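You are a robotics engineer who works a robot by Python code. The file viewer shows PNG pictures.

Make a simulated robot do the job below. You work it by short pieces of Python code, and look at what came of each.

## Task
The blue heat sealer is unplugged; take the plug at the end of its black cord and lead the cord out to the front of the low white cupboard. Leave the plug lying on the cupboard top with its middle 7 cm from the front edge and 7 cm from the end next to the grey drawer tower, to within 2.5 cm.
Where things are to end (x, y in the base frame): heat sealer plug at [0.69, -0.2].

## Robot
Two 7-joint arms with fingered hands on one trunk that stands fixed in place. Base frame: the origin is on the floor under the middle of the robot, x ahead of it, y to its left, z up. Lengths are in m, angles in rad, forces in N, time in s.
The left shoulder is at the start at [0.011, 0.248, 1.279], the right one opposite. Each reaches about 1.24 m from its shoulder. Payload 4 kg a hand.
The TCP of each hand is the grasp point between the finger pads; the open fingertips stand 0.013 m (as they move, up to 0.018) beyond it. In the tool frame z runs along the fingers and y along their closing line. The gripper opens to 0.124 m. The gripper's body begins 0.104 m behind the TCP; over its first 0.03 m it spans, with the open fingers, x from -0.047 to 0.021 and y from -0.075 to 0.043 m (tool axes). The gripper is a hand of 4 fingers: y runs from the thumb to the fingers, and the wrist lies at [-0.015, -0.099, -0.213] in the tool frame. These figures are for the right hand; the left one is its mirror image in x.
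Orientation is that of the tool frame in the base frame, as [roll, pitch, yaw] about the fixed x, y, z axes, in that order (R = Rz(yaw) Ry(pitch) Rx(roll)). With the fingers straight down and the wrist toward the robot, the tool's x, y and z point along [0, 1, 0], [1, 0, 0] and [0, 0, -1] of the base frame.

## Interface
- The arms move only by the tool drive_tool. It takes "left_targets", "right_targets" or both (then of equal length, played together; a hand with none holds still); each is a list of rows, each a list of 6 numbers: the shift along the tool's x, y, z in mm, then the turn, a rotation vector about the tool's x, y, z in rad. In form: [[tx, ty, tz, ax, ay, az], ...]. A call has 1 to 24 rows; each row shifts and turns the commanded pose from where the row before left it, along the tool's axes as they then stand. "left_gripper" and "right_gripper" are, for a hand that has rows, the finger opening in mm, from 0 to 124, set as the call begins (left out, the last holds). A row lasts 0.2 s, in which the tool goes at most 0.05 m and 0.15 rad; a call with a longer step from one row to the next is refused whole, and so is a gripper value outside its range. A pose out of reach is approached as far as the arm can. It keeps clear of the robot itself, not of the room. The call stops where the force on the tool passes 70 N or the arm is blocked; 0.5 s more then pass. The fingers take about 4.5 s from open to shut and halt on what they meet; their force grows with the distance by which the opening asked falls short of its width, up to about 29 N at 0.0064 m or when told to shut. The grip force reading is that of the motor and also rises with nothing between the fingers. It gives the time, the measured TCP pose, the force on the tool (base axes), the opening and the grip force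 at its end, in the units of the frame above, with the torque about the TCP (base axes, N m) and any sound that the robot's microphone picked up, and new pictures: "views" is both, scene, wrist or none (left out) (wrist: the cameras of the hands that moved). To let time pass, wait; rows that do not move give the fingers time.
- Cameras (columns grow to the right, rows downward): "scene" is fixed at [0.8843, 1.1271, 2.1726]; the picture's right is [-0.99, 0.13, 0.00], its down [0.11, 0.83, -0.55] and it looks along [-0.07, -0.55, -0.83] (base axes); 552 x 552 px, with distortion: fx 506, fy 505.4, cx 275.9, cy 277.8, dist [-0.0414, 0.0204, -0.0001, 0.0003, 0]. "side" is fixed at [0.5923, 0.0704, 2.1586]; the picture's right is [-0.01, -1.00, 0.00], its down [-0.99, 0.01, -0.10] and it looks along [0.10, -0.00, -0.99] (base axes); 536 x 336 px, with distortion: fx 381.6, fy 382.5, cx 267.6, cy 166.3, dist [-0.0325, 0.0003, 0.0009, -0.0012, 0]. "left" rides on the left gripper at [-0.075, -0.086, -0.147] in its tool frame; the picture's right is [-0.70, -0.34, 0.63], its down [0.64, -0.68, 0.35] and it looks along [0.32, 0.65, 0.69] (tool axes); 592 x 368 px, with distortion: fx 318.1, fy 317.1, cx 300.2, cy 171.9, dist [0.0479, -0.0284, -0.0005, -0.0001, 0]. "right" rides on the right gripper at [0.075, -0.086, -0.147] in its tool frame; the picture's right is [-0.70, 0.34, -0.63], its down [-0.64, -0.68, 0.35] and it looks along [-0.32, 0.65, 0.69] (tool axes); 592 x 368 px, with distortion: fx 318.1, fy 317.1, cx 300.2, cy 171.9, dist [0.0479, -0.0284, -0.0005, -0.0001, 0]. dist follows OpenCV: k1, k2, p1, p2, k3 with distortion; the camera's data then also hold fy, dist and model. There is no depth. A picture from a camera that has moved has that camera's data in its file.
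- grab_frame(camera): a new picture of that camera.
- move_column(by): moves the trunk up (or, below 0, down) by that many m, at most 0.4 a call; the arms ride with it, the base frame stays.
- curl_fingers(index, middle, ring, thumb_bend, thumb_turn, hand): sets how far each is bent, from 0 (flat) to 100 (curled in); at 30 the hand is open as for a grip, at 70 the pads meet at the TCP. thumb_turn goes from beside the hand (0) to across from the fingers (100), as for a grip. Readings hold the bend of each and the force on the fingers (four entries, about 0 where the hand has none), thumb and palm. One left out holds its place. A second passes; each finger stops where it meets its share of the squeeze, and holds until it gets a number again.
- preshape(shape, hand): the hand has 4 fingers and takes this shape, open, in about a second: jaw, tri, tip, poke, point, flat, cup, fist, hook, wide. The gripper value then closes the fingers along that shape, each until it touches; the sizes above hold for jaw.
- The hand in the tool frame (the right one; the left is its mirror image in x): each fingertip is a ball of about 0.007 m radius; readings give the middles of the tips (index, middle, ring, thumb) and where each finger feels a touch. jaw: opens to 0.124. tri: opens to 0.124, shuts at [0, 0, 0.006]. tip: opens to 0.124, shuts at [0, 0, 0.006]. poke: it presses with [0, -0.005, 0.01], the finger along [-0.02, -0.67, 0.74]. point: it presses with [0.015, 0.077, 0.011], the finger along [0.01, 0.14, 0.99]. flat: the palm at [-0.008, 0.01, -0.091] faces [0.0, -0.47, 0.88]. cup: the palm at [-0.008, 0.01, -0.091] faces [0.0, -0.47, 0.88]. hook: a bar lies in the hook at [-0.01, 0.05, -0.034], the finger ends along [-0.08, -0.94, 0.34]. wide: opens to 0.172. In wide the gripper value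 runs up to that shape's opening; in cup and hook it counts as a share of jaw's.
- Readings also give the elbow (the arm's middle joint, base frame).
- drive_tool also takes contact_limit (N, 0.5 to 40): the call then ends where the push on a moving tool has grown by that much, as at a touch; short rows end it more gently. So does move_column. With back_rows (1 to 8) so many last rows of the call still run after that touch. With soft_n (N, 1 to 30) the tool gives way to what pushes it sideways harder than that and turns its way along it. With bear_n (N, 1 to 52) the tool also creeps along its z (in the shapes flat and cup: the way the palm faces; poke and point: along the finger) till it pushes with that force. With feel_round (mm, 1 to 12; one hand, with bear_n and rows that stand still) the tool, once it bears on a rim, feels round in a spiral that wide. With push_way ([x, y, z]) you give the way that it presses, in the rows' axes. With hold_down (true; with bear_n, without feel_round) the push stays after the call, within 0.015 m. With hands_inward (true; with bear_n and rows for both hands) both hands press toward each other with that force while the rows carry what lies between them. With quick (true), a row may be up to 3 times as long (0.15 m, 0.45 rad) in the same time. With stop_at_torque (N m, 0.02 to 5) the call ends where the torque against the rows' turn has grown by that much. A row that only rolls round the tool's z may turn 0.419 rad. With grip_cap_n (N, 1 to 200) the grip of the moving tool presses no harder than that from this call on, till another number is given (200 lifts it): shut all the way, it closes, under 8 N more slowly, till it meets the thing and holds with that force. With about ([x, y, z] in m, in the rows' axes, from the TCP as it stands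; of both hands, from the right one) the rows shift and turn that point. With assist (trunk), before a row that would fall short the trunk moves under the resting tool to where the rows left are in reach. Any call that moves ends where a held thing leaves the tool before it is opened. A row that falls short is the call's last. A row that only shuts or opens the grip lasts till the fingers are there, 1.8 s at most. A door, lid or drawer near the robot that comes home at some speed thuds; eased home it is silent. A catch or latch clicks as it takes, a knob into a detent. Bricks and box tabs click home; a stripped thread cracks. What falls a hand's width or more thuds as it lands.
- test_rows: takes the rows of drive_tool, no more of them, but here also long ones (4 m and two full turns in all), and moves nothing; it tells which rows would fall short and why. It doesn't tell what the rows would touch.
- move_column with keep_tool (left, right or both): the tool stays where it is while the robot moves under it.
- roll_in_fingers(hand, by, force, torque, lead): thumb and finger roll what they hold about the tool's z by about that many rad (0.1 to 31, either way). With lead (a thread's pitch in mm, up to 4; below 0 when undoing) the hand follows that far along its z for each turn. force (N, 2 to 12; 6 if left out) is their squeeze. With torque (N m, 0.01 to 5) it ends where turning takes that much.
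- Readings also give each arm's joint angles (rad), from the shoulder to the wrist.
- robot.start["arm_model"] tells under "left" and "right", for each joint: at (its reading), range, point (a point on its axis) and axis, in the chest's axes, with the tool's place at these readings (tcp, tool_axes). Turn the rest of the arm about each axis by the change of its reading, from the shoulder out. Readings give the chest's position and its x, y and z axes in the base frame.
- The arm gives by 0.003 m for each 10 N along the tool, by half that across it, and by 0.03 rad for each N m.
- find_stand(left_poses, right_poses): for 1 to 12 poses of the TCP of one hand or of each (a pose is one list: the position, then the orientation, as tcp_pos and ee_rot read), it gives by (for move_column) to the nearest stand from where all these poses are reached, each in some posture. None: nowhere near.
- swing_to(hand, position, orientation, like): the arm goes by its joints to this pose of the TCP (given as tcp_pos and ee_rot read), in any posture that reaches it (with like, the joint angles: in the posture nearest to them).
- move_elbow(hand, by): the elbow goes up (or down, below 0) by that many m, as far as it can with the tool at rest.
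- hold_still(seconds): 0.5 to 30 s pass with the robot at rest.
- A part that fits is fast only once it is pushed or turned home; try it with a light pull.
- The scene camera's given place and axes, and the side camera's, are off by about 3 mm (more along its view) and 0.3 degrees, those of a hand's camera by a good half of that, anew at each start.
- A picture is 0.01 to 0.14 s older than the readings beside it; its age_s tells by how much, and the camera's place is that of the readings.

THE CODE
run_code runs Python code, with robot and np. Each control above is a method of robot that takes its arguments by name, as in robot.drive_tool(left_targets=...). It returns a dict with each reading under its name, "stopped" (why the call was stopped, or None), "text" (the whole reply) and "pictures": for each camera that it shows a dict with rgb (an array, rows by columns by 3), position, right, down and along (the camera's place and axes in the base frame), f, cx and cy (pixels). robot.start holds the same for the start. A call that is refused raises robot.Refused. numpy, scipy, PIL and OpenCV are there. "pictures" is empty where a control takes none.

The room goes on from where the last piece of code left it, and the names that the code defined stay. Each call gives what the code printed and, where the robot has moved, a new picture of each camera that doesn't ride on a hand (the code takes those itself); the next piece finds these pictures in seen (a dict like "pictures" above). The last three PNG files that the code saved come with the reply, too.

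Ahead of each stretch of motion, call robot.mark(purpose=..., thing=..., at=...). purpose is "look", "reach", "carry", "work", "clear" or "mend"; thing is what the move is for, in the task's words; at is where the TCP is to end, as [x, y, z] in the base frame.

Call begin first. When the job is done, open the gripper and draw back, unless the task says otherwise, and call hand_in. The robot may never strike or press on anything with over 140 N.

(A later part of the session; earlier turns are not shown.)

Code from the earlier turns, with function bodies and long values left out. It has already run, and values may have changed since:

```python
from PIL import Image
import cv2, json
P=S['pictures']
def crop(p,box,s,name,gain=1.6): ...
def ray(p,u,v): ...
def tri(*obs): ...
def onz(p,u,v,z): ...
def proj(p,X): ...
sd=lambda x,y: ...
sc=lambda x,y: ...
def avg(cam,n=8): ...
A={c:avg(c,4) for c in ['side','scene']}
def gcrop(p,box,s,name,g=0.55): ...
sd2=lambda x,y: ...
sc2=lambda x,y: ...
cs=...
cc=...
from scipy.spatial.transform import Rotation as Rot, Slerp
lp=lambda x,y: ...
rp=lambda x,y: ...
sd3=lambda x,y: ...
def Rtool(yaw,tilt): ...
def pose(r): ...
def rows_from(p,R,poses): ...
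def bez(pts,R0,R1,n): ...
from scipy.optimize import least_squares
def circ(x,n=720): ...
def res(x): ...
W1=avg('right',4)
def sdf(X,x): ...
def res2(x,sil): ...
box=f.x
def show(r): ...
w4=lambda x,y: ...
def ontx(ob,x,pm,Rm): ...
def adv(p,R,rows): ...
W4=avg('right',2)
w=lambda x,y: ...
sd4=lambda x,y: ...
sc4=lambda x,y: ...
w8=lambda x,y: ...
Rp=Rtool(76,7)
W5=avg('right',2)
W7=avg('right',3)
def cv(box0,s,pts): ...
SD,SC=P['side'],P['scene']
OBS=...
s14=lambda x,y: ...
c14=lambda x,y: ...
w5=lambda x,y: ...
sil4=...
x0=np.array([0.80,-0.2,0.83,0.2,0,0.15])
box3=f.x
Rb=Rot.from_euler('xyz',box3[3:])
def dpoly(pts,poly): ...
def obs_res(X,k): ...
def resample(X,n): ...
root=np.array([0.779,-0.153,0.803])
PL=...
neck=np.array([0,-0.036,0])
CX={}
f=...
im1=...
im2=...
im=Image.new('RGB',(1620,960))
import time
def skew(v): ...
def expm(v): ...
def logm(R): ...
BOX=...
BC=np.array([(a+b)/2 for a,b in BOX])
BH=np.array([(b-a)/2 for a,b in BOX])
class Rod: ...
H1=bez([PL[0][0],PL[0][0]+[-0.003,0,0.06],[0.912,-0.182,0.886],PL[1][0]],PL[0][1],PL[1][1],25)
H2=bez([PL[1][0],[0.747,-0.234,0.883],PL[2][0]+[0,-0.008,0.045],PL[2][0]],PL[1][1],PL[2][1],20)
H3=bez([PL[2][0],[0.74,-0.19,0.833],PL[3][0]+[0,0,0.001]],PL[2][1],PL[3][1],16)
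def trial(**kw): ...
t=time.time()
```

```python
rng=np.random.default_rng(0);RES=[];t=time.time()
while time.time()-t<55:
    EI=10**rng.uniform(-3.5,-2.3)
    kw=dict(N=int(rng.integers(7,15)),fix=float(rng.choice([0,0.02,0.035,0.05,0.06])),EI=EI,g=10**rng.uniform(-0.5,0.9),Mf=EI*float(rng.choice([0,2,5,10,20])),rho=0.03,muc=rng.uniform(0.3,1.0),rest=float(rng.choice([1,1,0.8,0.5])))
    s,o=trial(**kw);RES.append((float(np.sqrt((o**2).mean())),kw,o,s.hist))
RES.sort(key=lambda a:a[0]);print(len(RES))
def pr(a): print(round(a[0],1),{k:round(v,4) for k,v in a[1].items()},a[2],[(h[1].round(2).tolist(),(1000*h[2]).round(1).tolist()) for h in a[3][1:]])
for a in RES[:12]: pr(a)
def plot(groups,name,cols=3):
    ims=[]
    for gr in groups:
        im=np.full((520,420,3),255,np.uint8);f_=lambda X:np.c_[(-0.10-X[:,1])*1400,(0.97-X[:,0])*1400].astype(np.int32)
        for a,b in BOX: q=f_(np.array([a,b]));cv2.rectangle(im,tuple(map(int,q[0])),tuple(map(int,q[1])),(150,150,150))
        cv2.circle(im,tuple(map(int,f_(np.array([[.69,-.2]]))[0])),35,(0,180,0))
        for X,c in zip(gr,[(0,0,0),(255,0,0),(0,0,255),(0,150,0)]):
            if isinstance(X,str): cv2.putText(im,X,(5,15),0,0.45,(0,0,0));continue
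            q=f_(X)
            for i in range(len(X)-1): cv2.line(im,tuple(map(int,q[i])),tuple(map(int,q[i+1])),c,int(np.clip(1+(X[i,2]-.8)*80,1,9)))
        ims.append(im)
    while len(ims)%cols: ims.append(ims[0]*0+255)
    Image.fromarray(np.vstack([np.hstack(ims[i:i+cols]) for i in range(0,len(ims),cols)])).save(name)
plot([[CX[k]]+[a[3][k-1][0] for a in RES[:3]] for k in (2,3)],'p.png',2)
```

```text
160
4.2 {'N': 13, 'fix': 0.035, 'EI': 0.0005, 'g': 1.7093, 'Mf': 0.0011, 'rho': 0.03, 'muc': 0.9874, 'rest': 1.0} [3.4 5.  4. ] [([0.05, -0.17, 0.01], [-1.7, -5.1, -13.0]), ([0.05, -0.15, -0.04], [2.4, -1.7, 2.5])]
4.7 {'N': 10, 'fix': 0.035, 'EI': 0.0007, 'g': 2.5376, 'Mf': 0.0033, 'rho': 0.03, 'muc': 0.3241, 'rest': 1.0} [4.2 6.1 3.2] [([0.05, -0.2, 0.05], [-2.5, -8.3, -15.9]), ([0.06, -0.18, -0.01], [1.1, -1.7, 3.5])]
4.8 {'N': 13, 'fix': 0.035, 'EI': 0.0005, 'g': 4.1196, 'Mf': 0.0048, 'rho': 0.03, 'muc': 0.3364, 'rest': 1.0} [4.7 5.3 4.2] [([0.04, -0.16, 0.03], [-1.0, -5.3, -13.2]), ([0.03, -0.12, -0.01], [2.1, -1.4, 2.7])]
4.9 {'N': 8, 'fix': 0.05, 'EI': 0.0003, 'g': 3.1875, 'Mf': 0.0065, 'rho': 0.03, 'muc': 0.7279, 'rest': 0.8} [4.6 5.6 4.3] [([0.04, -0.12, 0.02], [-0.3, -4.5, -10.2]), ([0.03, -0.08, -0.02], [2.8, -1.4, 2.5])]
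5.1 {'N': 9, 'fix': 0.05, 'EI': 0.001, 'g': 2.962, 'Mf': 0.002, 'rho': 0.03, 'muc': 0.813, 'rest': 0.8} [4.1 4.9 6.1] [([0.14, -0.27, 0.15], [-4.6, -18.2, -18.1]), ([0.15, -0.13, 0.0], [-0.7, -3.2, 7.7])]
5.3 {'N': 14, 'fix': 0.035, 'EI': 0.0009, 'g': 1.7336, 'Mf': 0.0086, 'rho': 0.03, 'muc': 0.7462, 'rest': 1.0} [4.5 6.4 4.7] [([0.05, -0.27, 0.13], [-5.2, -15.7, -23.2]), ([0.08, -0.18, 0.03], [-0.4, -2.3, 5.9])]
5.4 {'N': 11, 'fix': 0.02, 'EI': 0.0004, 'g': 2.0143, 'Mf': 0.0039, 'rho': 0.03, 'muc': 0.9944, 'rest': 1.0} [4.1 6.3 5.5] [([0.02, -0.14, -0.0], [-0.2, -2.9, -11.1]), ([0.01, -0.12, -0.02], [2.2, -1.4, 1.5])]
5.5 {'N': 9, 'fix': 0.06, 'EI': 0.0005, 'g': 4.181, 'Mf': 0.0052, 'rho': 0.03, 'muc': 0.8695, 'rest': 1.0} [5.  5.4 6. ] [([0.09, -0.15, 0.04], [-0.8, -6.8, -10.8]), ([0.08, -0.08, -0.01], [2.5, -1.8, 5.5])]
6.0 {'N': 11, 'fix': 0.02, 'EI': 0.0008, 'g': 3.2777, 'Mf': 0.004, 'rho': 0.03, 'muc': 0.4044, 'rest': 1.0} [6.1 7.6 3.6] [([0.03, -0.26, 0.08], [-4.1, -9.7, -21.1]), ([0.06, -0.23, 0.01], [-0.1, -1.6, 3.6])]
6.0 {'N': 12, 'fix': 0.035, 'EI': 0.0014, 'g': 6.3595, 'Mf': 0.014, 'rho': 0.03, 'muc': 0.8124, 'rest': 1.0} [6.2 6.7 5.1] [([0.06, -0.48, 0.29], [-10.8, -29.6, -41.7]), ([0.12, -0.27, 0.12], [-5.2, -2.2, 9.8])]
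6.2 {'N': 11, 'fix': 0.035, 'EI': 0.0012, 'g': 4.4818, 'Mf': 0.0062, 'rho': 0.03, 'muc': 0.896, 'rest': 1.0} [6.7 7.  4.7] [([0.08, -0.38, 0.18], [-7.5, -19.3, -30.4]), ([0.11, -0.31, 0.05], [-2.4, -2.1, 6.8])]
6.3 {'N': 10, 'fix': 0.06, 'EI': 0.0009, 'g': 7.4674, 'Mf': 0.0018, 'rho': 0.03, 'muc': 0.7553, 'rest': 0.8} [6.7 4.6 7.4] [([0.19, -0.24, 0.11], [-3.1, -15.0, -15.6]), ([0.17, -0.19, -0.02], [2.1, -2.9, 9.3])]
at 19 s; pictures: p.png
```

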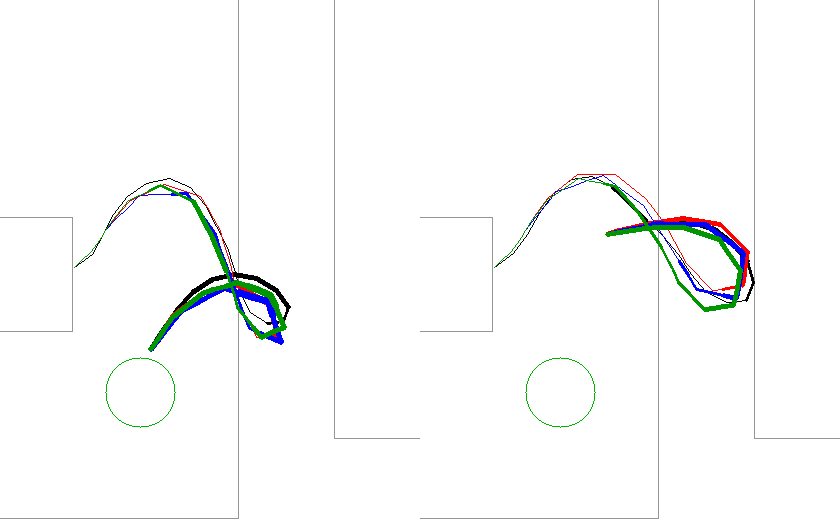

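```python
import copy
def Rplug(yaw,roll,pitch=0): return Rot.from_euler('z',yaw,degrees=True)*Rot.from_euler('x',pitch,degrees=True)*Rot.from_euler('y',roll,degrees=True)
def zrest(roll): return {0:0.830,90:0.814,180:0.809,270:0.814}[int(roll)%360]
def carry(yaw,roll,tg=(0.69,-0.2),h=0.90,n=40,pitch=0):
    T=np.array([tg[0],tg[1],zrest(roll)])
    pts=bez([PL[3][0],[0.80,-0.21,h],[tg[0],tg[1]-0.02,h+0.01],T],Rb,Rb,n)
    return [(p,Rplug(9+(yaw-9)*min(1,(i+1)/(n*.85)),roll*min(1,(i+1)/(n*.85)),pitch*(i+1)/n)) for i,(p,_) in enumerate(pts)]
base,o=trial(**RES[0][1]);print(o)
t=time.time();TAB={}
for roll in (0,90,-90,180,-180,270,-270):
    for yaw in (-90,-60,-30,0,30,60,90):
        s=copy.deepcopy(base);s.go(carry(yaw,roll));TAB[roll,yaw]=s
        print(roll,yaw,'F',s.F.round(3),'|Fh|',np.hypot(*s.F[:2]).round(3),'M',(s.M*1000).round(1),'E',round(s.Eel*1000,1))
print(time.time()-t)
plot([[TAB[ro,y].X(),f'{ro} {y}'] for ro in (0,90,-90,180,-180) for y in (-30,30)],'p.png',4)
```

```text
[3.4 5.  4. ]
0 -90 F [ 0.532 -0.344  0.287] |Fh| 0.633 M [-9.8  7.9 27.6] E 52.0
0 -60 F [ 0.492 -0.042  0.212] |Fh| 0.494 M [-10.5  -1.1  27.1] E 46.6
0 -30 F [0.338 0.032 0.109] |Fh| 0.339 M [-5.2 -6.  23. ] E 34.5
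0 0 F [ 0.195 -0.007 -0.004] |Fh| 0.195 M [ 3.1 -7.1 13.8] E 24.8
0 30 F [ 0.118 -0.061 -0.035] |Fh| 0.133 M [ 4.2 -2.9  3.3] E 19.9
0 60 F [ 0.063 -0.129 -0.008] |Fh| 0.144 M [ 1.8 -2.9 -7.5] E 20.2
0 90 F [ 0.034 -0.152  0.053] |Fh| 0.156 M [  1.1  -8.3 -13.4] E 24.8
90 -90 F [ 0.154 -0.114 -0.155] |Fh| 0.191 M [-0.8  4.   2.6] E 35.7
90 -60 F [0.455 0.023 0.184] |Fh| 0.456 M [-7.  -6.9 24.4] E 54.8
90 -30 F [0.314 0.08  0.084] |Fh| 0.324 M [-1.5 -9.6 23.5] E 43.1
90 0 F [0.228 0.022 0.021] |Fh| 0.229 M [ 2.7 -8.1 16.8] E 32.1
90 30 F [ 0.137 -0.053 -0.004] |Fh| 0.146 M [ 4.  -6.4  5.1] E 25.7
90 60 F [ 0.071 -0.129  0.002] |Fh| 0.147 M [ 3.8 -5.5 -6.3] E 25.2
90 90 F [ 0.038 -0.131  0.079] |Fh| 0.136 M [  3.9 -11.   -8.5] E 29.1
-90 -90 F [0.197 0.141 0.311] |Fh| 0.242 M [-13.4  10.4   5.5] E 41.8
-90 -60 F [ 0.146 -0.012  0.164] |Fh| 0.147 M [-9.5 -2.4 12. ] E 29.8
-90 -30 F [ 0.115 -0.025  0.086] |Fh| 0.118 M [-4.1 -4.9  9.5] E 22.0
-90 0 F [ 0.087 -0.054  0.032] |Fh| 0.103 M [-0.5 -4.   5.2] E 17.6
-90 30 F [ 0.04  -0.096  0.025] |Fh| 0.104 M [-0.8 -2.5 -3.2] E 16.8
-90 60 F [ 0.    -0.151  0.027] |Fh| 0.151 M [ -1.5  -2.4 -13.1] E 20.5
-90 90 F [-0.03  -0.172  0.063] |Fh| 0.174 M [ -1.9  -6.4 -19.6] E 28.4
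180 -90 F [0.665 0.213 0.675] |Fh| 0.698 M [-17.7   7.3  16.6] E 87.2
180 -60 F [0.424 0.14  0.429] |Fh| 0.446 M [-17.2  -4.   21.4] E 74.7
180 -30 F [0.203 0.109 0.153] |Fh| 0.23 M [ -2.9 -13.9  18.5] E 58.9
180 0 F [0.154 0.055 0.109] |Fh| 0.163 M [ -0.3 -13.9  15. ] E 48.4
180 30 F [ 0.099 -0.018  0.08 ] |Fh| 0.1 M [  1.6 -13.8   7.4] E 40.9
180 60 F [ 0.062 -0.067  0.075] |Fh| 0.091 M [  3.7 -12.5   1.8] E 36.8
180 90 F [ 0.006 -0.086  0.114] |Fh| 0.087 M [  4.6 -13.6  -1.4] E 36.5
-180 -90 F [ 0.185 -0.02   0.059] |Fh| 0.186 M [-0.   2.5 14.9] E 30.2
-180 -60 F [0.117 0.009 0.043] |Fh| 0.118 M [ 1.6  1.6 11.5] E 24.0
-180 -30 F [ 0.06  -0.01  -0.016] |Fh| 0.061 M [4.9 0.5 7.6] E 19.3
-180 0 F [ 0.019 -0.041 -0.021] |Fh| 0.045 M [4.3 2.6 1.9] E 16.8
-180 30 F [-0.013 -0.084 -0.026] |Fh| 0.085 M [ 3.1  4.6 -5.5] E 17.8
-180 60 F [-0.047 -0.127  0.017] |Fh| 0.135 M [ -1.    3.2 -14.1] E 22.5
-180 90 F [-0.057 -0.201  0.035] |Fh| 0.209 M [ -1.9   0.2 -22.4] E 30.6
270 -90 F [0.766 0.23  1.095] |Fh| 0.8 M [-22.4  11.2   9.8] E 113.0
270 -60 F [0.03  0.267 0.492] |Fh| 0.269 M [-14.5  -3.2   4.2] E 87.3
270 -30 F [0.043 0.071 0.265] |Fh| 0.083 M [ -6.  -13.3  10.5] E 77.8
270 0 F [0.078 0.021 0.118] |Fh| 0.081 M [  4.3 -16.2  12.8] E 70.4
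270 30 F [0.047 0.037 0.103] |Fh| 0.06 M [  5.2 -13.6  13.9] E 61.1
270 60 F [-0.007  0.019  0.132] |Fh| 0.02 M [ 5.6 -9.6 12.1] E 50.9
270 90 F [ 0.01  -0.097  0.17 ] |Fh| 0.097 M [ 11.9 -16.2   2.7] E 48.3
-270 -90 F [ 0.144  0.015 -0.052] |Fh| 0.145 M [7.  7.6 8.5] E 34.5
-270 -60 F [ 0.094  0.028 -0.054] |Fh| 0.098 M [ 7.1  7.1 10.4] E 31.0
-270 -30 F [ 0.04   0.02  -0.051] |Fh| 0.044 M [6.6 7.6 8.7] E 26.9
-270 0 F [-0.005 -0.003 -0.048] |Fh| 0.006 M [5.3 8.7 4.3] E 24.0
-270 30 F [-0.043 -0.03   0.023] |Fh| 0.053 M [-0.8  7.8 -2. ] E 23.3
-270 60 F [-0.088 -0.038  0.074] |Fh| 0.096 M [-4.6  3.7 -8.3] E 25.6
-270 90 F [-0.1   -0.1    0.059] |Fh| 0.141 M [ -4.    2.2 -14.9] E 31.0
12.69083547592163
at 19 s; pictures: p.png
```

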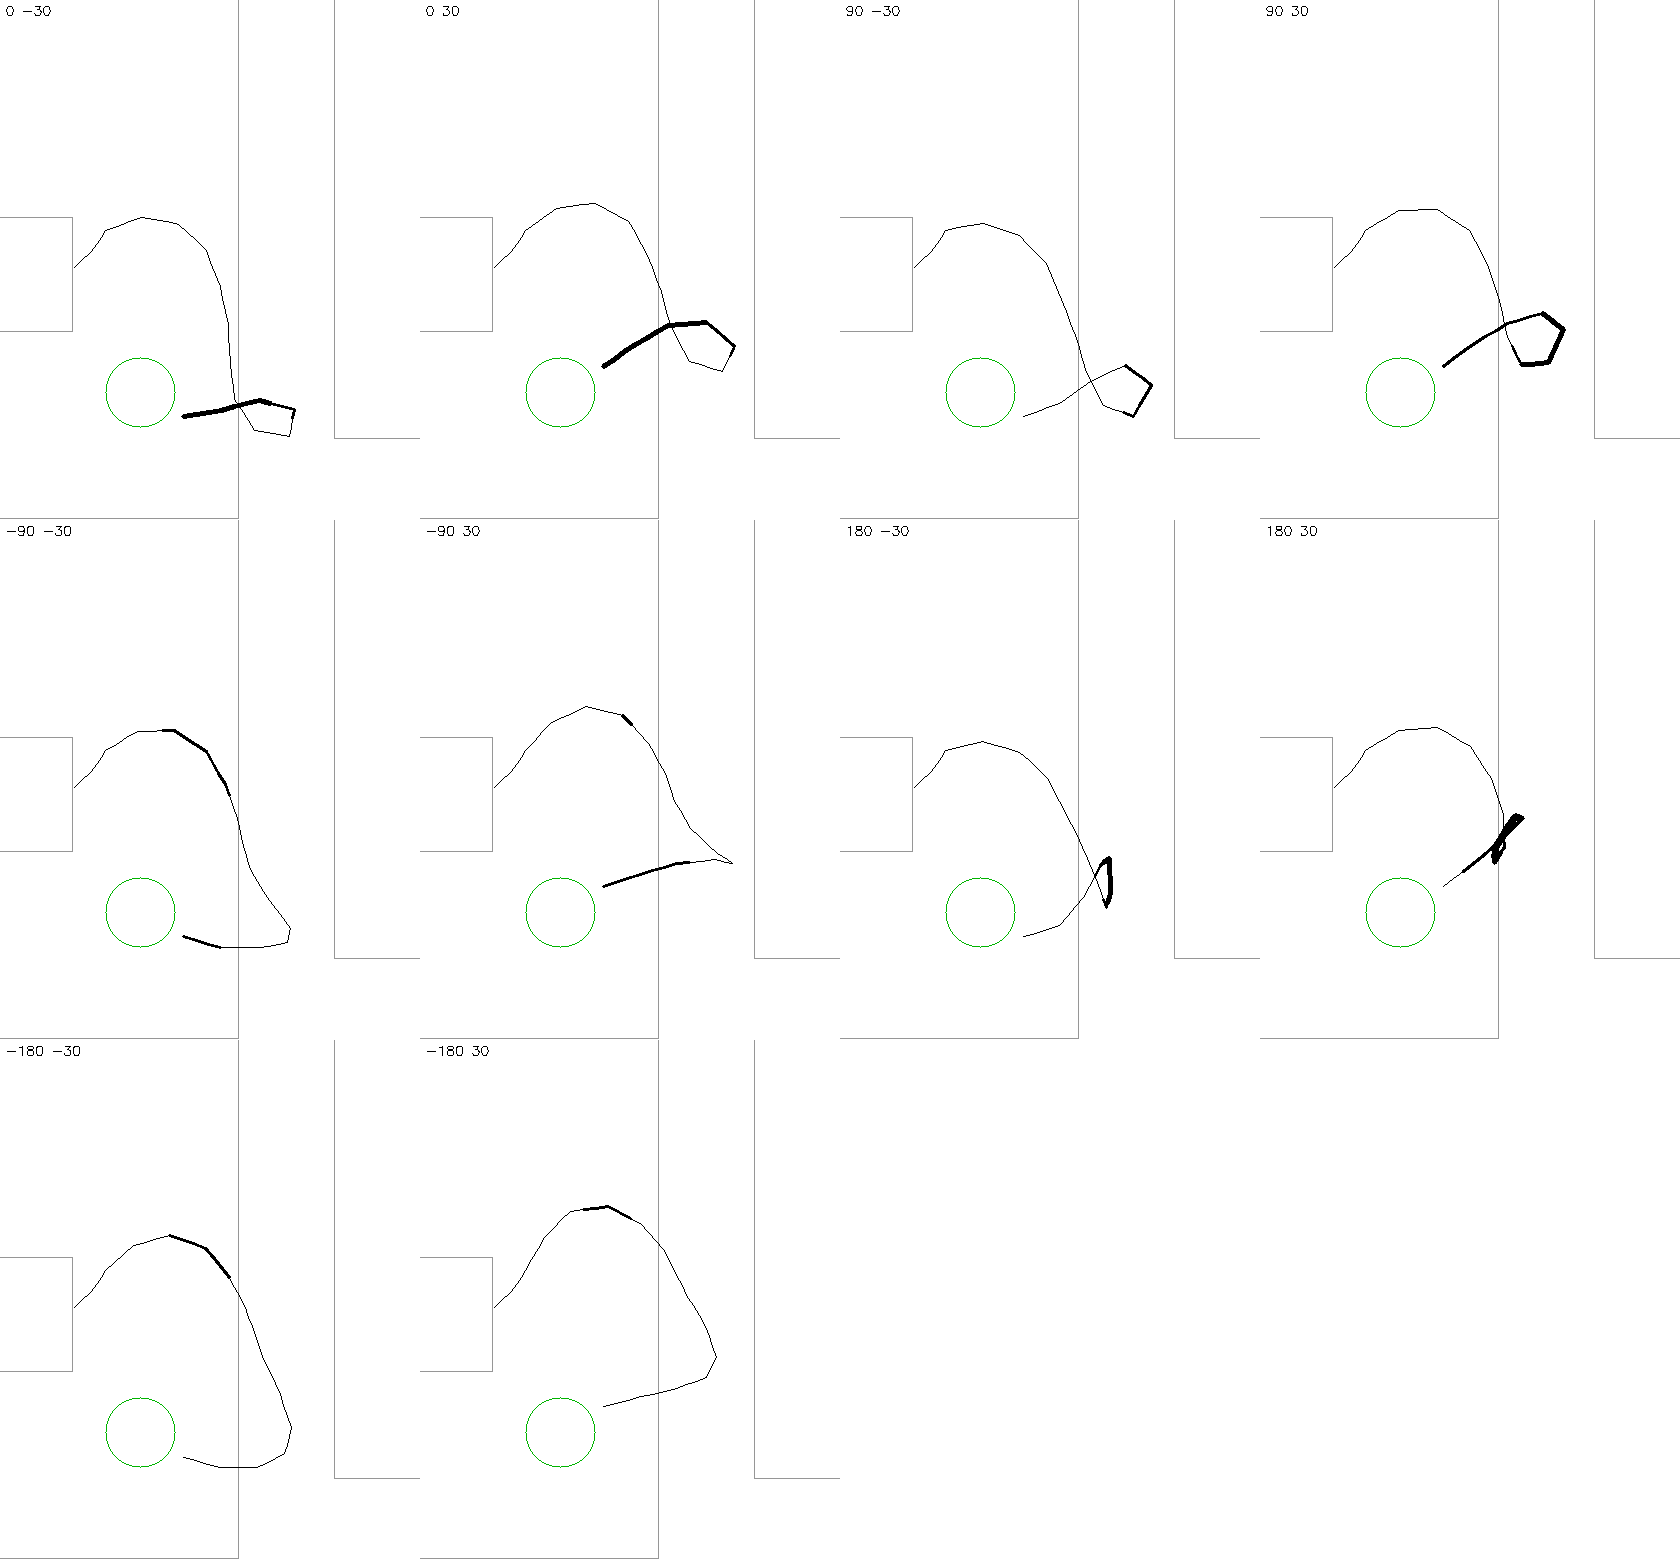

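```python
def setm(s,m,mu):
    s.m=m;s.w[s.nc]=m*9.81;s.mus[s.nc:]=mu
def release(s,m,mu,n=120):
    s=copy.deepcopy(s);setm(s,m,mu);last=s.kin(s.D)[1]
    low=last[s.nc:,2]<last[s.nc:,2].min()+0.002;s.Nf[s.nc:]=low*m*9.81/low.sum()
    for i in range(n):
        s.step(None,it=4,mx=0.02);now=s.kin(s.D)[1]
        if i>8 and np.abs(now-last).max()<6e-5: break
        last=now
    return s
def desc(s):
    p,R=s.plug();M=R.as_matrix();y=M[:,1];yaw=np.degrees(np.arctan2(-y[0],y[1]));pit=np.degrees(np.arcsin(y[2]));roll=np.degrees(np.arctan2(-M[2,0],M[2,2]))
    return f'({p[0]:.3f},{p[1]:.3f},{p[2]:.3f}) y{yaw:.0f} p{pit:.0f} r{roll:.0f}'
t=time.time()
s2=Rod(**RES[0][1]);s2.go(H1);s2.go(H2);s2.go([(PL[2][0]-[0,0,0.008],PL[2][1])])
C={'state2':s2,'state3':base}
for ro,y,pi in [(0,38,15),(-90,18,0),(-180,7,0)]:
    s=copy.deepcopy(base);s.go(carry(y,ro,pitch=pi));C[ro,y]=s
for k,s in C.items():
    print(k,s.F.round(3),(s.M*1000).round(1))
    for m in (0.008,0.015,0.03):
        print('   ',m,[desc(release(s,m,mu)) for mu in (0.4,1.0)])
print(time.time()-t)
```

```text
state2 [ 0.049 -0.181  0.032] [ -3.1  -6.3 -13.4]
    0.008 ['(0.738,-0.213,0.818) y23 p-8 r-70', '(0.660,-0.260,0.818) y34 p35 r-171']
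    0.015 ['(0.674,-0.241,0.816) y33 p0 r-108', '(0.651,-0.254,0.815) y34 p31 r180']
    0.03 ['(0.712,-0.221,0.826) y41 p26 r-0', '(0.697,-0.213,0.826) y42 p26 r-0']
state3 [ 0.05  -0.146 -0.036] [ 2.4 -1.7  2.5]
    0.008 ['(0.810,-0.208,0.829) y14 p6 r-0', '(0.801,-0.205,0.829) y14 p6 r-0']
    0.015 ['(0.802,-0.206,0.829) y15 p6 r-0', '(0.800,-0.205,0.829) y14 p8 r-0']
    0.03 ['(0.800,-0.206,0.829) y15 p9 r-0', '(0.799,-0.205,0.828) y14 p10 r-0']
(0, 38) [ 0.114 -0.122  0.003] [-1.5 -5.  -0.4]
    0.008 ['(0.781,-0.229,0.827) y-0 p23 r1', '(0.673,-0.242,0.820) y21 p16 r-132']
    0.015 ['(0.683,-0.234,0.814) y30 p0 r-90', '(0.661,-0.233,0.818) y24 p6 r-126']
    0.03 ['(0.709,-0.217,0.826) y36 p25 r-0', '(0.696,-0.208,0.826) y37 p26 r-0']
(-90, 18) [ 0.061 -0.08   0.023] [-0.3 -2.8  0.5]
    0.008 ['(0.704,-0.234,0.819) y14 p12 r-121', '(0.683,-0.219,0.820) y12 p21 r-146']
    0.015 ['(0.701,-0.218,0.815) y13 p0 r-108', '(0.682,-0.212,0.818) y11 p12 r-140']
    0.03 ['(0.692,-0.203,0.813) y17 p0 r-90', '(0.691,-0.201,0.813) y18 p0 r-90']
(-180, 7) [ 0.011 -0.05  -0.022] [4.1 3.1 0.2]
    0.008 ['(0.693,-0.251,0.817) y25 p29 r-168', '(0.695,-0.211,0.816) y10 p14 r-158']
    0.015 ['(0.691,-0.209,0.812) y12 p8 r-171', '(0.691,-0.204,0.812) y10 p7 r-173']
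    0.03 ['(0.690,-0.201,0.808) y8 p0 r-180', '(0.690,-0.200,0.808) y7 p0 r-180']
6.246374607086182
at 19 s; pictures: none, as the robot has not moved
```

```python
import os
print(os.cpu_count())
BOX=BOX[:2]+[(np.array([0.657,-0.7,0.3]),np.array([1.05,-0.339,0.882])),(np.array([0.657,-0.7,0.3]),np.array([0.69,-0.331,0.882]))]
BC=np.array([(a+b)/2 for a,b in BOX]);BH=np.array([(b-a)/2 for a,b in BOX])
t=time.time()
while time.time()-t<55:
    b=dict(RES[int(rng.integers(0,8))][1]);mf=b['Mf']/b['EI']
    b['N']=int(np.clip(b['N']+rng.integers(-2,3),7,16));b['fix']=float(np.clip(b['fix']+rng.normal()*0.008,0.001,0.08));b['EI']*=np.exp(rng.normal()*0.4);b['g']*=np.exp(rng.normal()*0.5)
    b['Mf']=b['EI']*max(0,mf+rng.normal()*3);b['muc']=float(np.clip(b['muc']+rng.normal()*.2,.2,1.2));b['rest']=float(np.clip(b['rest']+rng.normal()*.1,.3,1))
    s,o=trial(**b);RES.append((float(np.sqrt((o**2).mean())),b,o,s.hist));RES.sort(key=lambda a:a[0])
for a in RES[:10]: pr(a)
plot([[CX[k]]+[a[3][k-1][0] for a in RES[:3]] for k in (2,3)],'p.png',2)
```

```text
2
3.4 {'N': 15, 'fix': 0.0398, 'EI': np.float64(0.0003), 'g': np.float64(1.5687), 'Mf': np.float64(0.0028), 'rho': 0.03, 'muc': 0.6004, 'rest': 1.0} [4.  2.8 3.2] [([0.03, -0.09, -0.02], [0.6, -1.4, -7.4]), ([0.02, -0.08, -0.03], [2.1, -1.1, 1.2])]
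3.4 {'N': 14, 'fix': 0.039, 'EI': np.float64(0.0005), 'g': np.float64(2.4842), 'Mf': np.float64(0.0016), 'rho': 0.03, 'muc': 1.2, 'rest': 0.8492} [2.7 4.2 3.2] [([0.06, -0.16, 0.03], [-1.6, -6.7, -12.3]), ([0.06, -0.1, -0.03], [1.9, -1.8, 2.5])]
3.5 {'N': 14, 'fix': 0.0262, 'EI': np.float64(0.0004), 'g': np.float64(1.479), 'Mf': np.float64(0.003), 'rho': 0.03, 'muc': 0.3844, 'rest': 0.9916} [2.7 4.5 2.9] [([0.02, -0.13, -0.0], [-0.5, -3.5, -10.2]), ([0.02, -0.11, -0.02], [1.1, -1.6, 1.5])]
3.6 {'N': 14, 'fix': 0.0423, 'EI': np.float64(0.0003), 'g': np.float64(1.431), 'Mf': np.float64(0.0032), 'rho': 0.03, 'muc': 0.7633, 'rest': 1.0} [4.2 3.4 3. ] [([0.03, -0.09, -0.02], [0.7, -1.4, -7.1]), ([0.02, -0.07, -0.03], [2.1, -1.1, 1.1])]
3.6 {'N': 13, 'fix': 0.0291, 'EI': np.float64(0.0003), 'g': np.float64(1.3834), 'Mf': np.float64(0.0025), 'rho': 0.03, 'muc': 0.3251, 'rest': 0.97} [2.8 4.4 3.4] [([0.02, -0.11, -0.01], [-0.0, -2.7, -8.7]), ([0.01, -0.1, -0.01], [0.8, -1.3, 1.2])]
3.6 {'N': 15, 'fix': 0.0241, 'EI': np.float64(0.0005), 'g': np.float64(1.5146), 'Mf': np.float64(0.0024), 'rho': 0.03, 'muc': 0.2097, 'rest': 1.0} [2.4 4.9 3. ] [([0.03, -0.15, 0.01], [-1.3, -5.0, -11.8]), ([0.03, -0.13, -0.01], [0.9, -1.7, 2.1])]
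3.6 {'N': 13, 'fix': 0.0324, 'EI': np.float64(0.0004), 'g': np.float64(1.1938), 'Mf': np.float64(0.0042), 'rho': 0.03, 'muc': 0.2, 'rest': 0.9822} [3.  4.9 2.4] [([0.02, -0.11, -0.0], [0.1, -3.0, -9.5]), ([0.02, -0.1, -0.04], [3.1, -1.5, 1.8])]
3.6 {'N': 14, 'fix': 0.0444, 'EI': np.float64(0.0003), 'g': np.float64(2.2791), 'Mf': np.float64(0.0024), 'rho': 0.03, 'muc': 0.514, 'rest': 1.0} [4.3 2.9 3.5] [([0.04, -0.1, -0.02], [0.5, -1.6, -7.6]), ([0.03, -0.09, -0.04], [3.5, -1.2, 1.6])]
3.7 {'N': 13, 'fix': 0.0461, 'EI': np.float64(0.0004), 'g': np.float64(1.9414), 'Mf': np.float64(0.0041), 'rho': 0.03, 'muc': 0.4227, 'rest': 0.9319} [3.8 4.2 3. ] [([0.04, -0.12, 0.01], [-0.2, -4.1, -9.3]), ([0.04, -0.09, -0.03], [2.8, -1.5, 2.6])]
3.7 {'N': 12, 'fix': 0.0294, 'EI': np.float64(0.0006), 'g': np.float64(1.3841), 'Mf': np.float64(0.0019), 'rho': 0.03, 'muc': 0.673, 'rest': 1.0} [2.3 4.9 3.5] [([0.04, -0.16, 0.02], [-1.8, -6.6, -12.3]), ([0.03, -0.15, -0.01], [0.2, -1.9, 1.9])]
at 19 s; pictures: p.png
```

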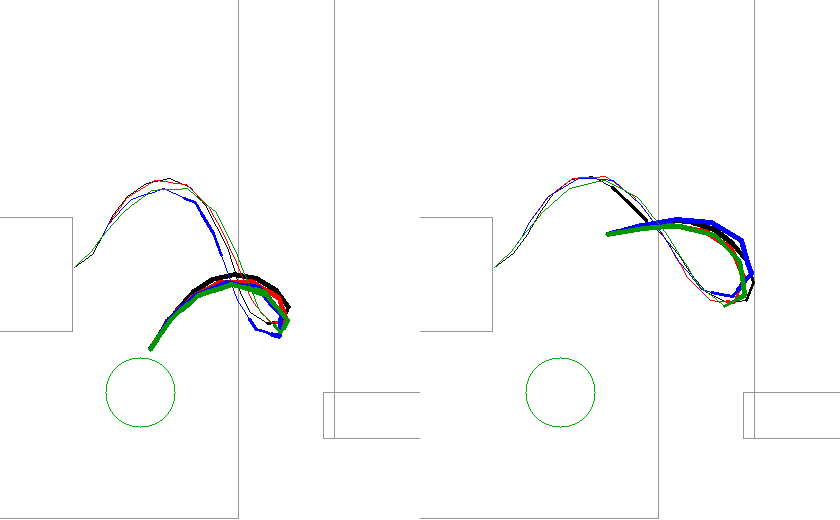

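```python
class Dyn(Rod):
    hs=None
    def ev(s,D,tg,P0,ph0,jac=True):
        o=Rod.ev(s,D,tg,P0,ph0,jac);V,Pp,phi=s.kin(D);n=3*(s.N+1)
        dx=Pp-s.pred;dph=phi-ph0;cd=s.tau*s.EI/s.l/s.dt
        E=.5*(s.ms/s.dt**2)@(dx**2).sum(1)+.5*cd*(dph**2).sum()
        Rp_=D[-1]@s.Rp0;c=Pp[s.nc]
        if s.hs is not None:
            rel=(s.hs-c)@Rp_;qq=np.abs(rel)-[.0145,.017,.009];out=np.maximum(qq,0);on=np.linalg.norm(out,axis=1)+1e-12;pen=np.minimum(on-.009,0);E+=.5*500*(pen**2).sum()
            for (q,p0_,N_) in s.hc: E+=s.muh*N_*np.sqrt(((c+Rp_@q-p0_)**2).sum()+4e-9)
        if not jac: return o+E
        E0,G,H=o;JP=-skew(V).transpose(0,2,1,3).reshape(len(V),3,n);Jm=JP.reshape(-1,n);mm=np.repeat(s.ms/s.dt**2,3)
        G=G+(mm*dx.ravel())@Jm;H=H+Jm.T@(mm[:,None]*Jm)
        Jr=D.transpose(0,2,1);Jr=(np.eye(3)+.5*skew(phi))@Jr;Jf=np.zeros((s.N+1,3,s.N+1,3));ii=np.arange(s.N+1);Jf[ii,:,ii,:]=Jr;Jf[ii[1:],:,ii[:-1],:]=-Jr[1:];Jf=Jf.reshape(n,n)
        G+=cd*dph.ravel()@Jf;H+=cd*Jf.T@Jf
        def Jq(q):
            J=JP[s.nc].copy();J[:,-3:]-=skew(Rp_@q);return J
        s.hcn=[]
        if s.hs is not None:
            for k in np.nonzero(pen<0)[0]:
                nl=out[k]/on[k]*np.sign(rel[k]);row=-(Rp_@nl)@Jq(rel[k]);G+=500*pen[k]*row;H+=500*np.outer(row,row);q=rel[k]-.007*nl;s.hcn.append((q,c+Rp_@q,min(-500*pen[k],.5)))
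            for (q,p0_,N_) in s.hc:
                d=c+Rp_@q-p0_;dn=np.sqrt(d@d+4e-9);J=Jq(q);G+=s.muh*N_*d/dn@J;H+=s.muh*N_/dn*J.T@J
        return E0+E,G,H
def hand_spheres(p,R,wd):
    tip=np.array([0,-wd/2-.008,.007]);ip=np.array([0,-wd*.4-.001,-.014]);mp=np.array([0,-wd*.24,-.048])
    pts=[tip+(ip-tip)*a for a in np.linspace(0,1,5)]+[ip+(mp-ip)*a for a in (.2,.4,.6,.8,1)]
    for x in(-.009,.009): pts+=[np.array([x,wd/2+.007,.005])+np.array([0,.45,-.89])*a for a in (0,.008,.016,.024)]
    return p+R.apply(pts)
def drel(s0,m,mu,tau,handf=None,T=1.6,dt=0.01,muh=1.0):
    s=copy.deepcopy(s0);s.__class__=Dyn;setm(s,m,mu);s.tau=tau;s.dt=dt;s.muh=muh;s.hc=[]
    s.ms=s.w/9.81;s.ms[s.nc]=m*.6;s.ms[-8:]=m*.05
    x=s.kin(s.D)[1];v=x*0;still=0
    for i in range(int(T/dt)):
        s.hs=handf(i*dt) if handf else None
        s.pred=x+v;s.step(None,it=3,mx=0.1);xn=s.kin(s.D)[1];v=xn-x;x=xn;s.hc=s.hcn
        still=still+1 if np.abs(v).max()<7e-5 else 0
        if still>5 and (handf is None or s.hs is None): break
    return s
def st2(kw):
    s=Rod(**kw);s.go(H1);s.go(H2);s.go([(np.array([0.689,-0.198,0.829]),PL[2][1])]);return s
hf2=lambda t: hand_spheres(np.array([0.688,-0.202,0.8315]),Rp,min(0.06,0.041+0.027*t)) if t<0.9 else None
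MOD=[a[1] for a in RES[:10]];S2=[st2(k) for k in MOD];REL=[]
t=time.time()
while time.time()-t<50:
    i=int(rng.integers(len(MOD)));m=MOD[i]['EI']*10**rng.uniform(0.8,1.9);mu=rng.uniform(.25,1.0);tau=10**rng.uniform(-2,-0.7)
    s=drel(S2[i],m,mu,tau,hf2);REL.append((float(np.linalg.norm(s.plug()[0]-PL[3][0])),i,m,mu,tau,desc(s)))
REL.sort()
for a in REL: print(round(a[0],3),a[1],'m/EI',round(a[2]/MOD[a[1]]['EI'],1),'mu',round(a[3],2),'tau',round(a[4],3),a[5])
```

```text
0.014 2 m/EI 8.1 mu 0.28 tau 0.121 (0.790,-0.210,0.829) y15 p-2 r-33
0.016 1 m/EI 9.8 mu 0.58 tau 0.058 (0.795,-0.214,0.830) y8 p9 r-10
0.016 7 m/EI 12.8 mu 0.31 tau 0.065 (0.797,-0.214,0.827) y19 p20 r0
0.018 3 m/EI 6.8 mu 0.28 tau 0.024 (0.783,-0.209,0.830) y24 p4 r-30
0.02 7 m/EI 9.8 mu 0.49 tau 0.04 (0.787,-0.214,0.828) y24 p19 r-2
0.02 7 m/EI 11.0 mu 0.29 tau 0.118 (0.806,-0.215,0.827) y14 p20 r0
0.021 2 m/EI 7.0 mu 0.41 tau 0.042 (0.780,-0.210,0.829) y18 p-2 r-36
0.021 5 m/EI 8.1 mu 0.39 tau 0.021 (0.787,-0.215,0.823) y1 p-6 r-58
0.022 1 m/EI 12.5 mu 0.5 tau 0.022 (0.783,-0.215,0.830) y10 p9 r-22
0.024 3 m/EI 7.1 mu 0.32 tau 0.023 (0.776,-0.209,0.830) y27 p3 r-31
0.026 7 m/EI 9.4 mu 0.55 tau 0.044 (0.777,-0.214,0.828) y30 p18 r-5
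0.035 9 m/EI 6.8 mu 0.41 tau 0.085 (0.818,-0.226,0.826) y-12 p-9 r-48
0.036 1 m/EI 13.4 mu 0.6 tau 0.051 (0.764,-0.214,0.830) y23 p11 r-13
0.041 3 m/EI 12.3 mu 0.27 tau 0.018 (0.757,-0.210,0.829) y36 p2 r-33
0.044 8 m/EI 9.4 mu 0.6 tau 0.151 (0.756,-0.214,0.830) y43 p6 r-30
0.044 8 m/EI 8.0 mu 0.76 tau 0.044 (0.756,-0.214,0.830) y43 p6 r-30
0.046 0 m/EI 10.1 mu 0.4 tau 0.031 (0.753,-0.210,0.830) y38 p5 r-27
0.047 0 m/EI 13.9 mu 0.3 tau 0.045 (0.752,-0.211,0.830) y39 p6 r-26
0.048 8 m/EI 19.4 mu 0.31 tau 0.043 (0.752,-0.215,0.829) y45 p6 r-31
0.049 0 m/EI 6.4 mu 0.61 tau 0.038 (0.749,-0.211,0.830) y39 p5 r-27
0.049 6 m/EI 8.7 mu 0.35 tau 0.071 (0.749,-0.211,0.829) y41 p-3 r-36
0.053 3 m/EI 8.0 mu 0.51 tau 0.017 (0.746,-0.212,0.829) y41 p2 r-35
0.058 1 m/EI 34.1 mu 0.29 tau 0.035 (0.743,-0.218,0.830) y33 p8 r-28
0.059 2 m/EI 15.0 mu 0.37 tau 0.087 (0.741,-0.213,0.828) y36 p-3 r-40
0.066 5 m/EI 15.4 mu 0.37 tau 0.056 (0.734,-0.216,0.818) y24 p-7 r-71
0.067 6 m/EI 17.5 mu 0.28 tau 0.04 (0.733,-0.216,0.828) y48 p-3 r-39
0.068 2 m/EI 8.1 mu 0.81 tau 0.085 (0.731,-0.215,0.828) y39 p-2 r-39
0.068 0 m/EI 12.4 mu 0.48 tau 0.041 (0.731,-0.216,0.829) y48 p4 r-31
0.068 3 m/EI 14.9 mu 0.37 tau 0.041 (0.731,-0.216,0.829) y49 p1 r-37
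0.069 8 m/EI 10.9 mu 0.84 tau 0.013 (0.732,-0.220,0.829) y53 p5 r-33
0.07 0 m/EI 9.8 mu 0.64 tau 0.019 (0.729,-0.216,0.829) y48 p4 r-32
0.073 9 m/EI 14.6 mu 0.48 tau 0.018 (0.727,-0.212,0.819) y26 p-14 r-65
0.074 5 m/EI 13.4 mu 0.48 tau 0.039 (0.726,-0.217,0.818) y28 p-7 r-69
0.075 1 m/EI 45.8 mu 0.42 tau 0.027 (0.726,-0.222,0.827) y40 p23 r-0
0.075 3 m/EI 10.7 mu 0.58 tau 0.016 (0.725,-0.218,0.828) y51 p1 r-39
0.078 9 m/EI 14.4 mu 0.5 tau 0.062 (0.722,-0.213,0.820) y31 p-14 r-65
0.078 7 m/EI 72.9 mu 0.26 tau 0.048 (0.722,-0.218,0.826) y50 p24 r-0
0.078 1 m/EI 25.9 mu 0.41 tau 0.035 (0.723,-0.222,0.824) y38 p-3 r-54
0.079 9 m/EI 22.5 mu 0.32 tau 0.089 (0.721,-0.213,0.819) y33 p-14 r-65
0.08 3 m/EI 9.5 mu 0.73 tau 0.018 (0.720,-0.220,0.828) y53 p0 r-40
0.08 8 m/EI 33.6 mu 0.32 tau 0.014 (0.721,-0.225,0.829) y59 p6 r-35
0.08 6 m/EI 9.5 mu 0.67 tau 0.039 (0.720,-0.220,0.828) y52 p-3 r-40
0.081 7 m/EI 77.8 mu 0.27 tau 0.194 (0.718,-0.217,0.826) y52 p24 r-0
0.083 0 m/EI 11.2 mu 0.75 tau 0.014 (0.717,-0.221,0.829) y53 p3 r-36
0.084 0 m/EI 8.8 mu 0.99 tau 0.052 (0.716,-0.221,0.829) y53 p3 r-36
0.085 8 m/EI 19.1 mu 0.66 tau 0.023 (0.716,-0.225,0.828) y59 p5 r-38
0.086 4 m/EI 8.1 mu 0.77 tau 0.04 (0.713,-0.216,0.825) y45 p-7 r-52
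0.086 6 m/EI 8.1 mu 0.94 tau 0.01 (0.714,-0.221,0.828) y54 p-2 r-41
0.087 8 m/EI 13.7 mu 1.0 tau 0.014 (0.715,-0.225,0.828) y59 p5 r-37
0.087 3 m/EI 24.6 mu 0.34 tau 0.086 (0.714,-0.223,0.828) y57 p1 r-40
0.09 8 m/EI 16.5 mu 0.9 tau 0.015 (0.712,-0.226,0.828) y60 p5 r-39
0.09 8 m/EI 34.5 mu 0.42 tau 0.083 (0.712,-0.227,0.828) y61 p6 r-38
0.09 4 m/EI 6.9 mu 0.98 tau 0.051 (0.709,-0.218,0.825) y47 p-6 r-51
0.091 5 m/EI 11.3 mu 0.78 tau 0.128 (0.709,-0.219,0.823) y40 p-4 r-59
0.091 3 m/EI 9.6 mu 1.0 tau 0.106 (0.709,-0.223,0.828) y57 p1 r-42
0.092 4 m/EI 8.1 mu 0.89 tau 0.036 (0.707,-0.218,0.825) y47 p-6 r-53
0.093 7 m/EI 36.3 mu 0.97 tau 0.072 (0.705,-0.210,0.827) y51 p20 r-0
0.093 8 m/EI 50.6 mu 0.38 tau 0.017 (0.708,-0.225,0.829) y62 p11 r-30
0.093 8 m/EI 17.8 mu 0.94 tau 0.013 (0.709,-0.227,0.828) y60 p5 r-40
0.093 0 m/EI 12.2 mu 0.92 tau 0.028 (0.707,-0.223,0.828) y56 p2 r-39
0.094 2 m/EI 74.1 mu 0.34 tau 0.131 (0.704,-0.212,0.828) y46 p16 r-0
0.096 1 m/EI 42.1 mu 0.96 tau 0.012 (0.702,-0.211,0.827) y43 p22 r-0
0.096 1 m/EI 27.7 mu 0.58 tau 0.06 (0.706,-0.228,0.824) y46 p2 r-54
0.096 0 m/EI 17.5 mu 0.75 tau 0.116 (0.704,-0.224,0.828) y57 p3 r-40
0.097 6 m/EI 26.3 mu 0.39 tau 0.024 (0.704,-0.225,0.827) y57 p-2 r-45
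0.097 3 m/EI 12.8 mu 0.91 tau 0.012 (0.704,-0.225,0.827) y57 p0 r-45
0.097 1 m/EI 55.9 mu 0.94 tau 0.043 (0.701,-0.210,0.827) y44 p23 r-0
0.098 8 m/EI 24.9 mu 0.79 tau 0.011 (0.703,-0.226,0.828) y62 p6 r-39
0.098 5 m/EI 18.2 mu 0.46 tau 0.047 (0.704,-0.224,0.816) y35 p-4 r-82
0.098 5 m/EI 68.2 mu 0.59 tau 0.082 (0.700,-0.212,0.827) y39 p20 r-1
0.098 8 m/EI 31.8 mu 0.63 tau 0.011 (0.703,-0.226,0.828) y62 p7 r-39
0.099 0 m/EI 14.2 mu 0.98 tau 0.012 (0.702,-0.224,0.827) y56 p2 r-43
0.099 3 m/EI 68.3 mu 0.54 tau 0.066 (0.698,-0.206,0.828) y56 p15 r-0
0.099 4 m/EI 11.0 mu 0.87 tau 0.093 (0.701,-0.220,0.824) y49 p-6 r-54
0.099 8 m/EI 74.4 mu 0.82 tau 0.014 (0.698,-0.206,0.827) y56 p19 r-0
0.1 8 m/EI 42.2 mu 0.54 tau 0.012 (0.700,-0.222,0.829) y62 p8 r-33
0.1 3 m/EI 74.8 mu 0.59 tau 0.127 (0.697,-0.205,0.828) y57 p15 r-0
0.101 2 m/EI 73.5 mu 0.67 tau 0.013 (0.697,-0.208,0.828) y45 p17 r-0
0.101 5 m/EI 71.2 mu 0.86 tau 0.093 (0.697,-0.210,0.827) y39 p20 r-1
0.102 6 m/EI 73.2 mu 0.58 tau 0.031 (0.696,-0.205,0.828) y55 p13 r-0
0.103 2 m/EI 14.8 mu 0.96 tau 0.061 (0.697,-0.222,0.826) y49 p-1 r-50
0.103 4 m/EI 26.4 mu 0.35 tau 0.012 (0.698,-0.221,0.818) y48 p-10 r-69
0.103 1 m/EI 26.2 mu 0.66 tau 0.054 (0.700,-0.231,0.821) y47 p-1 r-63
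0.104 8 m/EI 27.2 mu 0.95 tau 0.011 (0.696,-0.221,0.829) y62 p6 r-35
0.104 6 m/EI 60.0 mu 0.9 tau 0.031 (0.693,-0.206,0.829) y55 p12 r-4
0.107 4 m/EI 33.6 mu 0.33 tau 0.022 (0.694,-0.222,0.818) y49 p-10 r-69
0.108 6 m/EI 53.2 mu 0.58 tau 0.037 (0.691,-0.215,0.830) y59 p8 r-23
0.109 6 m/EI 39.5 mu 0.39 tau 0.016 (0.693,-0.228,0.826) y60 p-1 r-49
0.11 3 m/EI 37.9 mu 0.52 tau 0.017 (0.691,-0.227,0.826) y61 p2 r-47
0.111 9 m/EI 18.2 mu 0.81 tau 0.044 (0.690,-0.221,0.819) y44 p-12 r-67
0.112 4 m/EI 26.9 mu 0.52 tau 0.019 (0.688,-0.223,0.818) y49 p-9 r-70
0.114 6 m/EI 22.2 mu 0.86 tau 0.044 (0.687,-0.227,0.825) y59 p-1 r-51
0.115 3 m/EI 37.8 mu 0.73 tau 0.011 (0.685,-0.224,0.827) y62 p2 r-46
0.116 4 m/EI 16.8 mu 0.99 tau 0.015 (0.685,-0.224,0.819) y49 p-6 r-68
0.118 9 m/EI 48.7 mu 0.35 tau 0.154 (0.683,-0.225,0.819) y52 p-12 r-67
0.119 6 m/EI 35.6 mu 0.93 tau 0.17 (0.681,-0.223,0.826) y62 p1 r-47
0.12 9 m/EI 42.9 mu 0.43 tau 0.094 (0.681,-0.225,0.819) y51 p-11 r-68
0.121 5 m/EI 34.7 mu 0.45 tau 0.018 (0.682,-0.231,0.813) y39 p0 r-90
0.121 4 m/EI 19.9 mu 0.94 tau 0.085 (0.680,-0.226,0.817) y51 p-6 r-72
0.127 2 m/EI 34.7 mu 0.59 tau 0.01 (0.677,-0.234,0.813) y48 p0 r-90
0.128 0 m/EI 38.3 mu 0.94 tau 0.011 (0.675,-0.231,0.817) y59 p-2 r-73
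0.129 5 m/EI 35.5 mu 0.77 tau 0.056 (0.673,-0.231,0.813) y40 p0 r-90
0.131 4 m/EI 48.8 mu 0.47 tau 0.043 (0.672,-0.233,0.814) y51 p-2 r-90
0.132 5 m/EI 54.0 mu 0.57 tau 0.023 (0.671,-0.233,0.813) y43 p0 r-90
0.133 9 m/EI 61.1 mu 0.52 tau 0.028 (0.671,-0.234,0.813) y41 p0 r-90
0.133 4 m/EI 57.9 mu 0.48 tau 0.017 (0.670,-0.234,0.813) y49 p0 r-90
0.135 4 m/EI 37.5 mu 0.99 tau 0.053 (0.668,-0.233,0.814) y45 p0 r-95
0.135 4 m/EI 60.6 mu 0.66 tau 0.013 (0.668,-0.233,0.813) y48 p0 r-90
0.137 4 m/EI 67.5 mu 0.83 tau 0.071 (0.666,-0.233,0.813) y53 p0 r-90
at 19 s; pictures: none, as the robot has not moved
```

```python
POST=[a[1:5] for a in REL[:13]]
S3={}
for i in set(p[0] for p in POST): S3[i]=trial(**MOD[i])[0]
QQ=np.array([[a*.0095,0,-.030] for a in(-1,1)]+[[a*.0145,b*.017,c*.009] for a in(-1,1) for b in(-1,1) for c in(-1,1)]+[[0,-.036,0]])
def carry2(yaw,roll,tg=(0.69,-0.2),h=0.89,n=30,pitch=0,dz=0):
    z=0.797+0.002-Rplug(yaw,roll,pitch).apply(QQ)[:,2].min()+dz
    pts=bez([PL[3][0],[0.80,-0.21,h],[tg[0],tg[1]-0.02,h+0.01],[tg[0],tg[1],z]],Rb,Rb,n)
    return [(p,Rplug(9+(yaw-9)*min(1,(i+1)/(n*.85)),roll*min(1,(i+1)/(n*.85)),pitch*(i+1)/n)) for i,(p,_) in enumerate(pts)]
def evalc(poses,post,handf=None,verbose=True):
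    cache={};out=[]
    for i,m,mu,tau in post:
        if i not in cache: s=copy.deepcopy(S3[i]);s.go(poses);cache[i]=s
        out.append(drel(cache[i],m,mu,tau,handf))
    e=[np.hypot(*(s.plug()[0][:2]-[.69,-.2])) for s in out]
    if verbose:
        print('   err',np.round(np.array(e)*1000).astype(int).tolist());print('   ',[desc(s) for s in out[:6]])
    return out
t=time.time();OUT={}
for ro,y,pi in [(0,38,20),(-90,18,0),(-150,10,15),(-180,7,0)]:
    print(ro,y);OUT[ro]=evalc(carry2(y,ro,pitch=pi),POST)
print(time.time()-t)
plot([[s.X() for s in OUT[ro][:4]] for ro in OUT],'p.png',4)
```

```text
0 38
   err [83, 100, 93, 70, 81, 103, 72, 93, 102, 65, 76, 105, 90]
    ['(0.772,-0.213,0.826) y4 p8 r-47', '(0.788,-0.219,0.828) y2 p18 r0', '(0.782,-0.215,0.829) y9 p20 r-17', '(0.759,-0.210,0.824) y15 p7 r-54', '(0.770,-0.215,0.829) y17 p19 r-21', '(0.791,-0.215,0.829) y4 p20 r-15']
-90 18
   err [44, 75, 47, 33, 48, 49, 49, 70, 35, 33, 48, 63, 46]
    ['(0.713,-0.238,0.821) y13 p22 r-124', '(0.752,-0.242,0.838) y-6 p17 r-103', '(0.725,-0.231,0.819) y16 p13 r-109', '(0.704,-0.230,0.820) y17 p18 r-126', '(0.723,-0.235,0.820) y17 p16 r-113', '(0.729,-0.230,0.819) y15 p13 r-109']
-150 10
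   err [84, 110, 104, 34, 108, 105, 82, 107, 116, 30, 108, 55, 52]
    ['(0.679,-0.284,0.795) y49 p35 r173', '(0.659,-0.306,0.807) y61 p36 r162', '(0.693,-0.304,0.667) y72 p-14 r137', '(0.689,-0.234,0.818) y20 p25 r-160', '(0.674,-0.307,0.746) y70 p17 r157', '(0.684,-0.305,0.690) y72 p-4 r143']
-180 7
   err [78, 110, 103, 62, 107, 105, 78, 106, 113, 49, 107, 61, 31]
    ['(0.683,-0.278,0.800) y42 p33 r167', '(0.659,-0.305,0.796) y62 p31 r157', '(0.699,-0.303,0.659) y69 p-17 r128', '(0.683,-0.262,0.814) y31 p27 r177', '(0.675,-0.306,0.749) y66 p16 r151', '(0.681,-0.304,0.707) y67 p1 r141']
28.153083086013794
at 19 s; pictures: p.png
```

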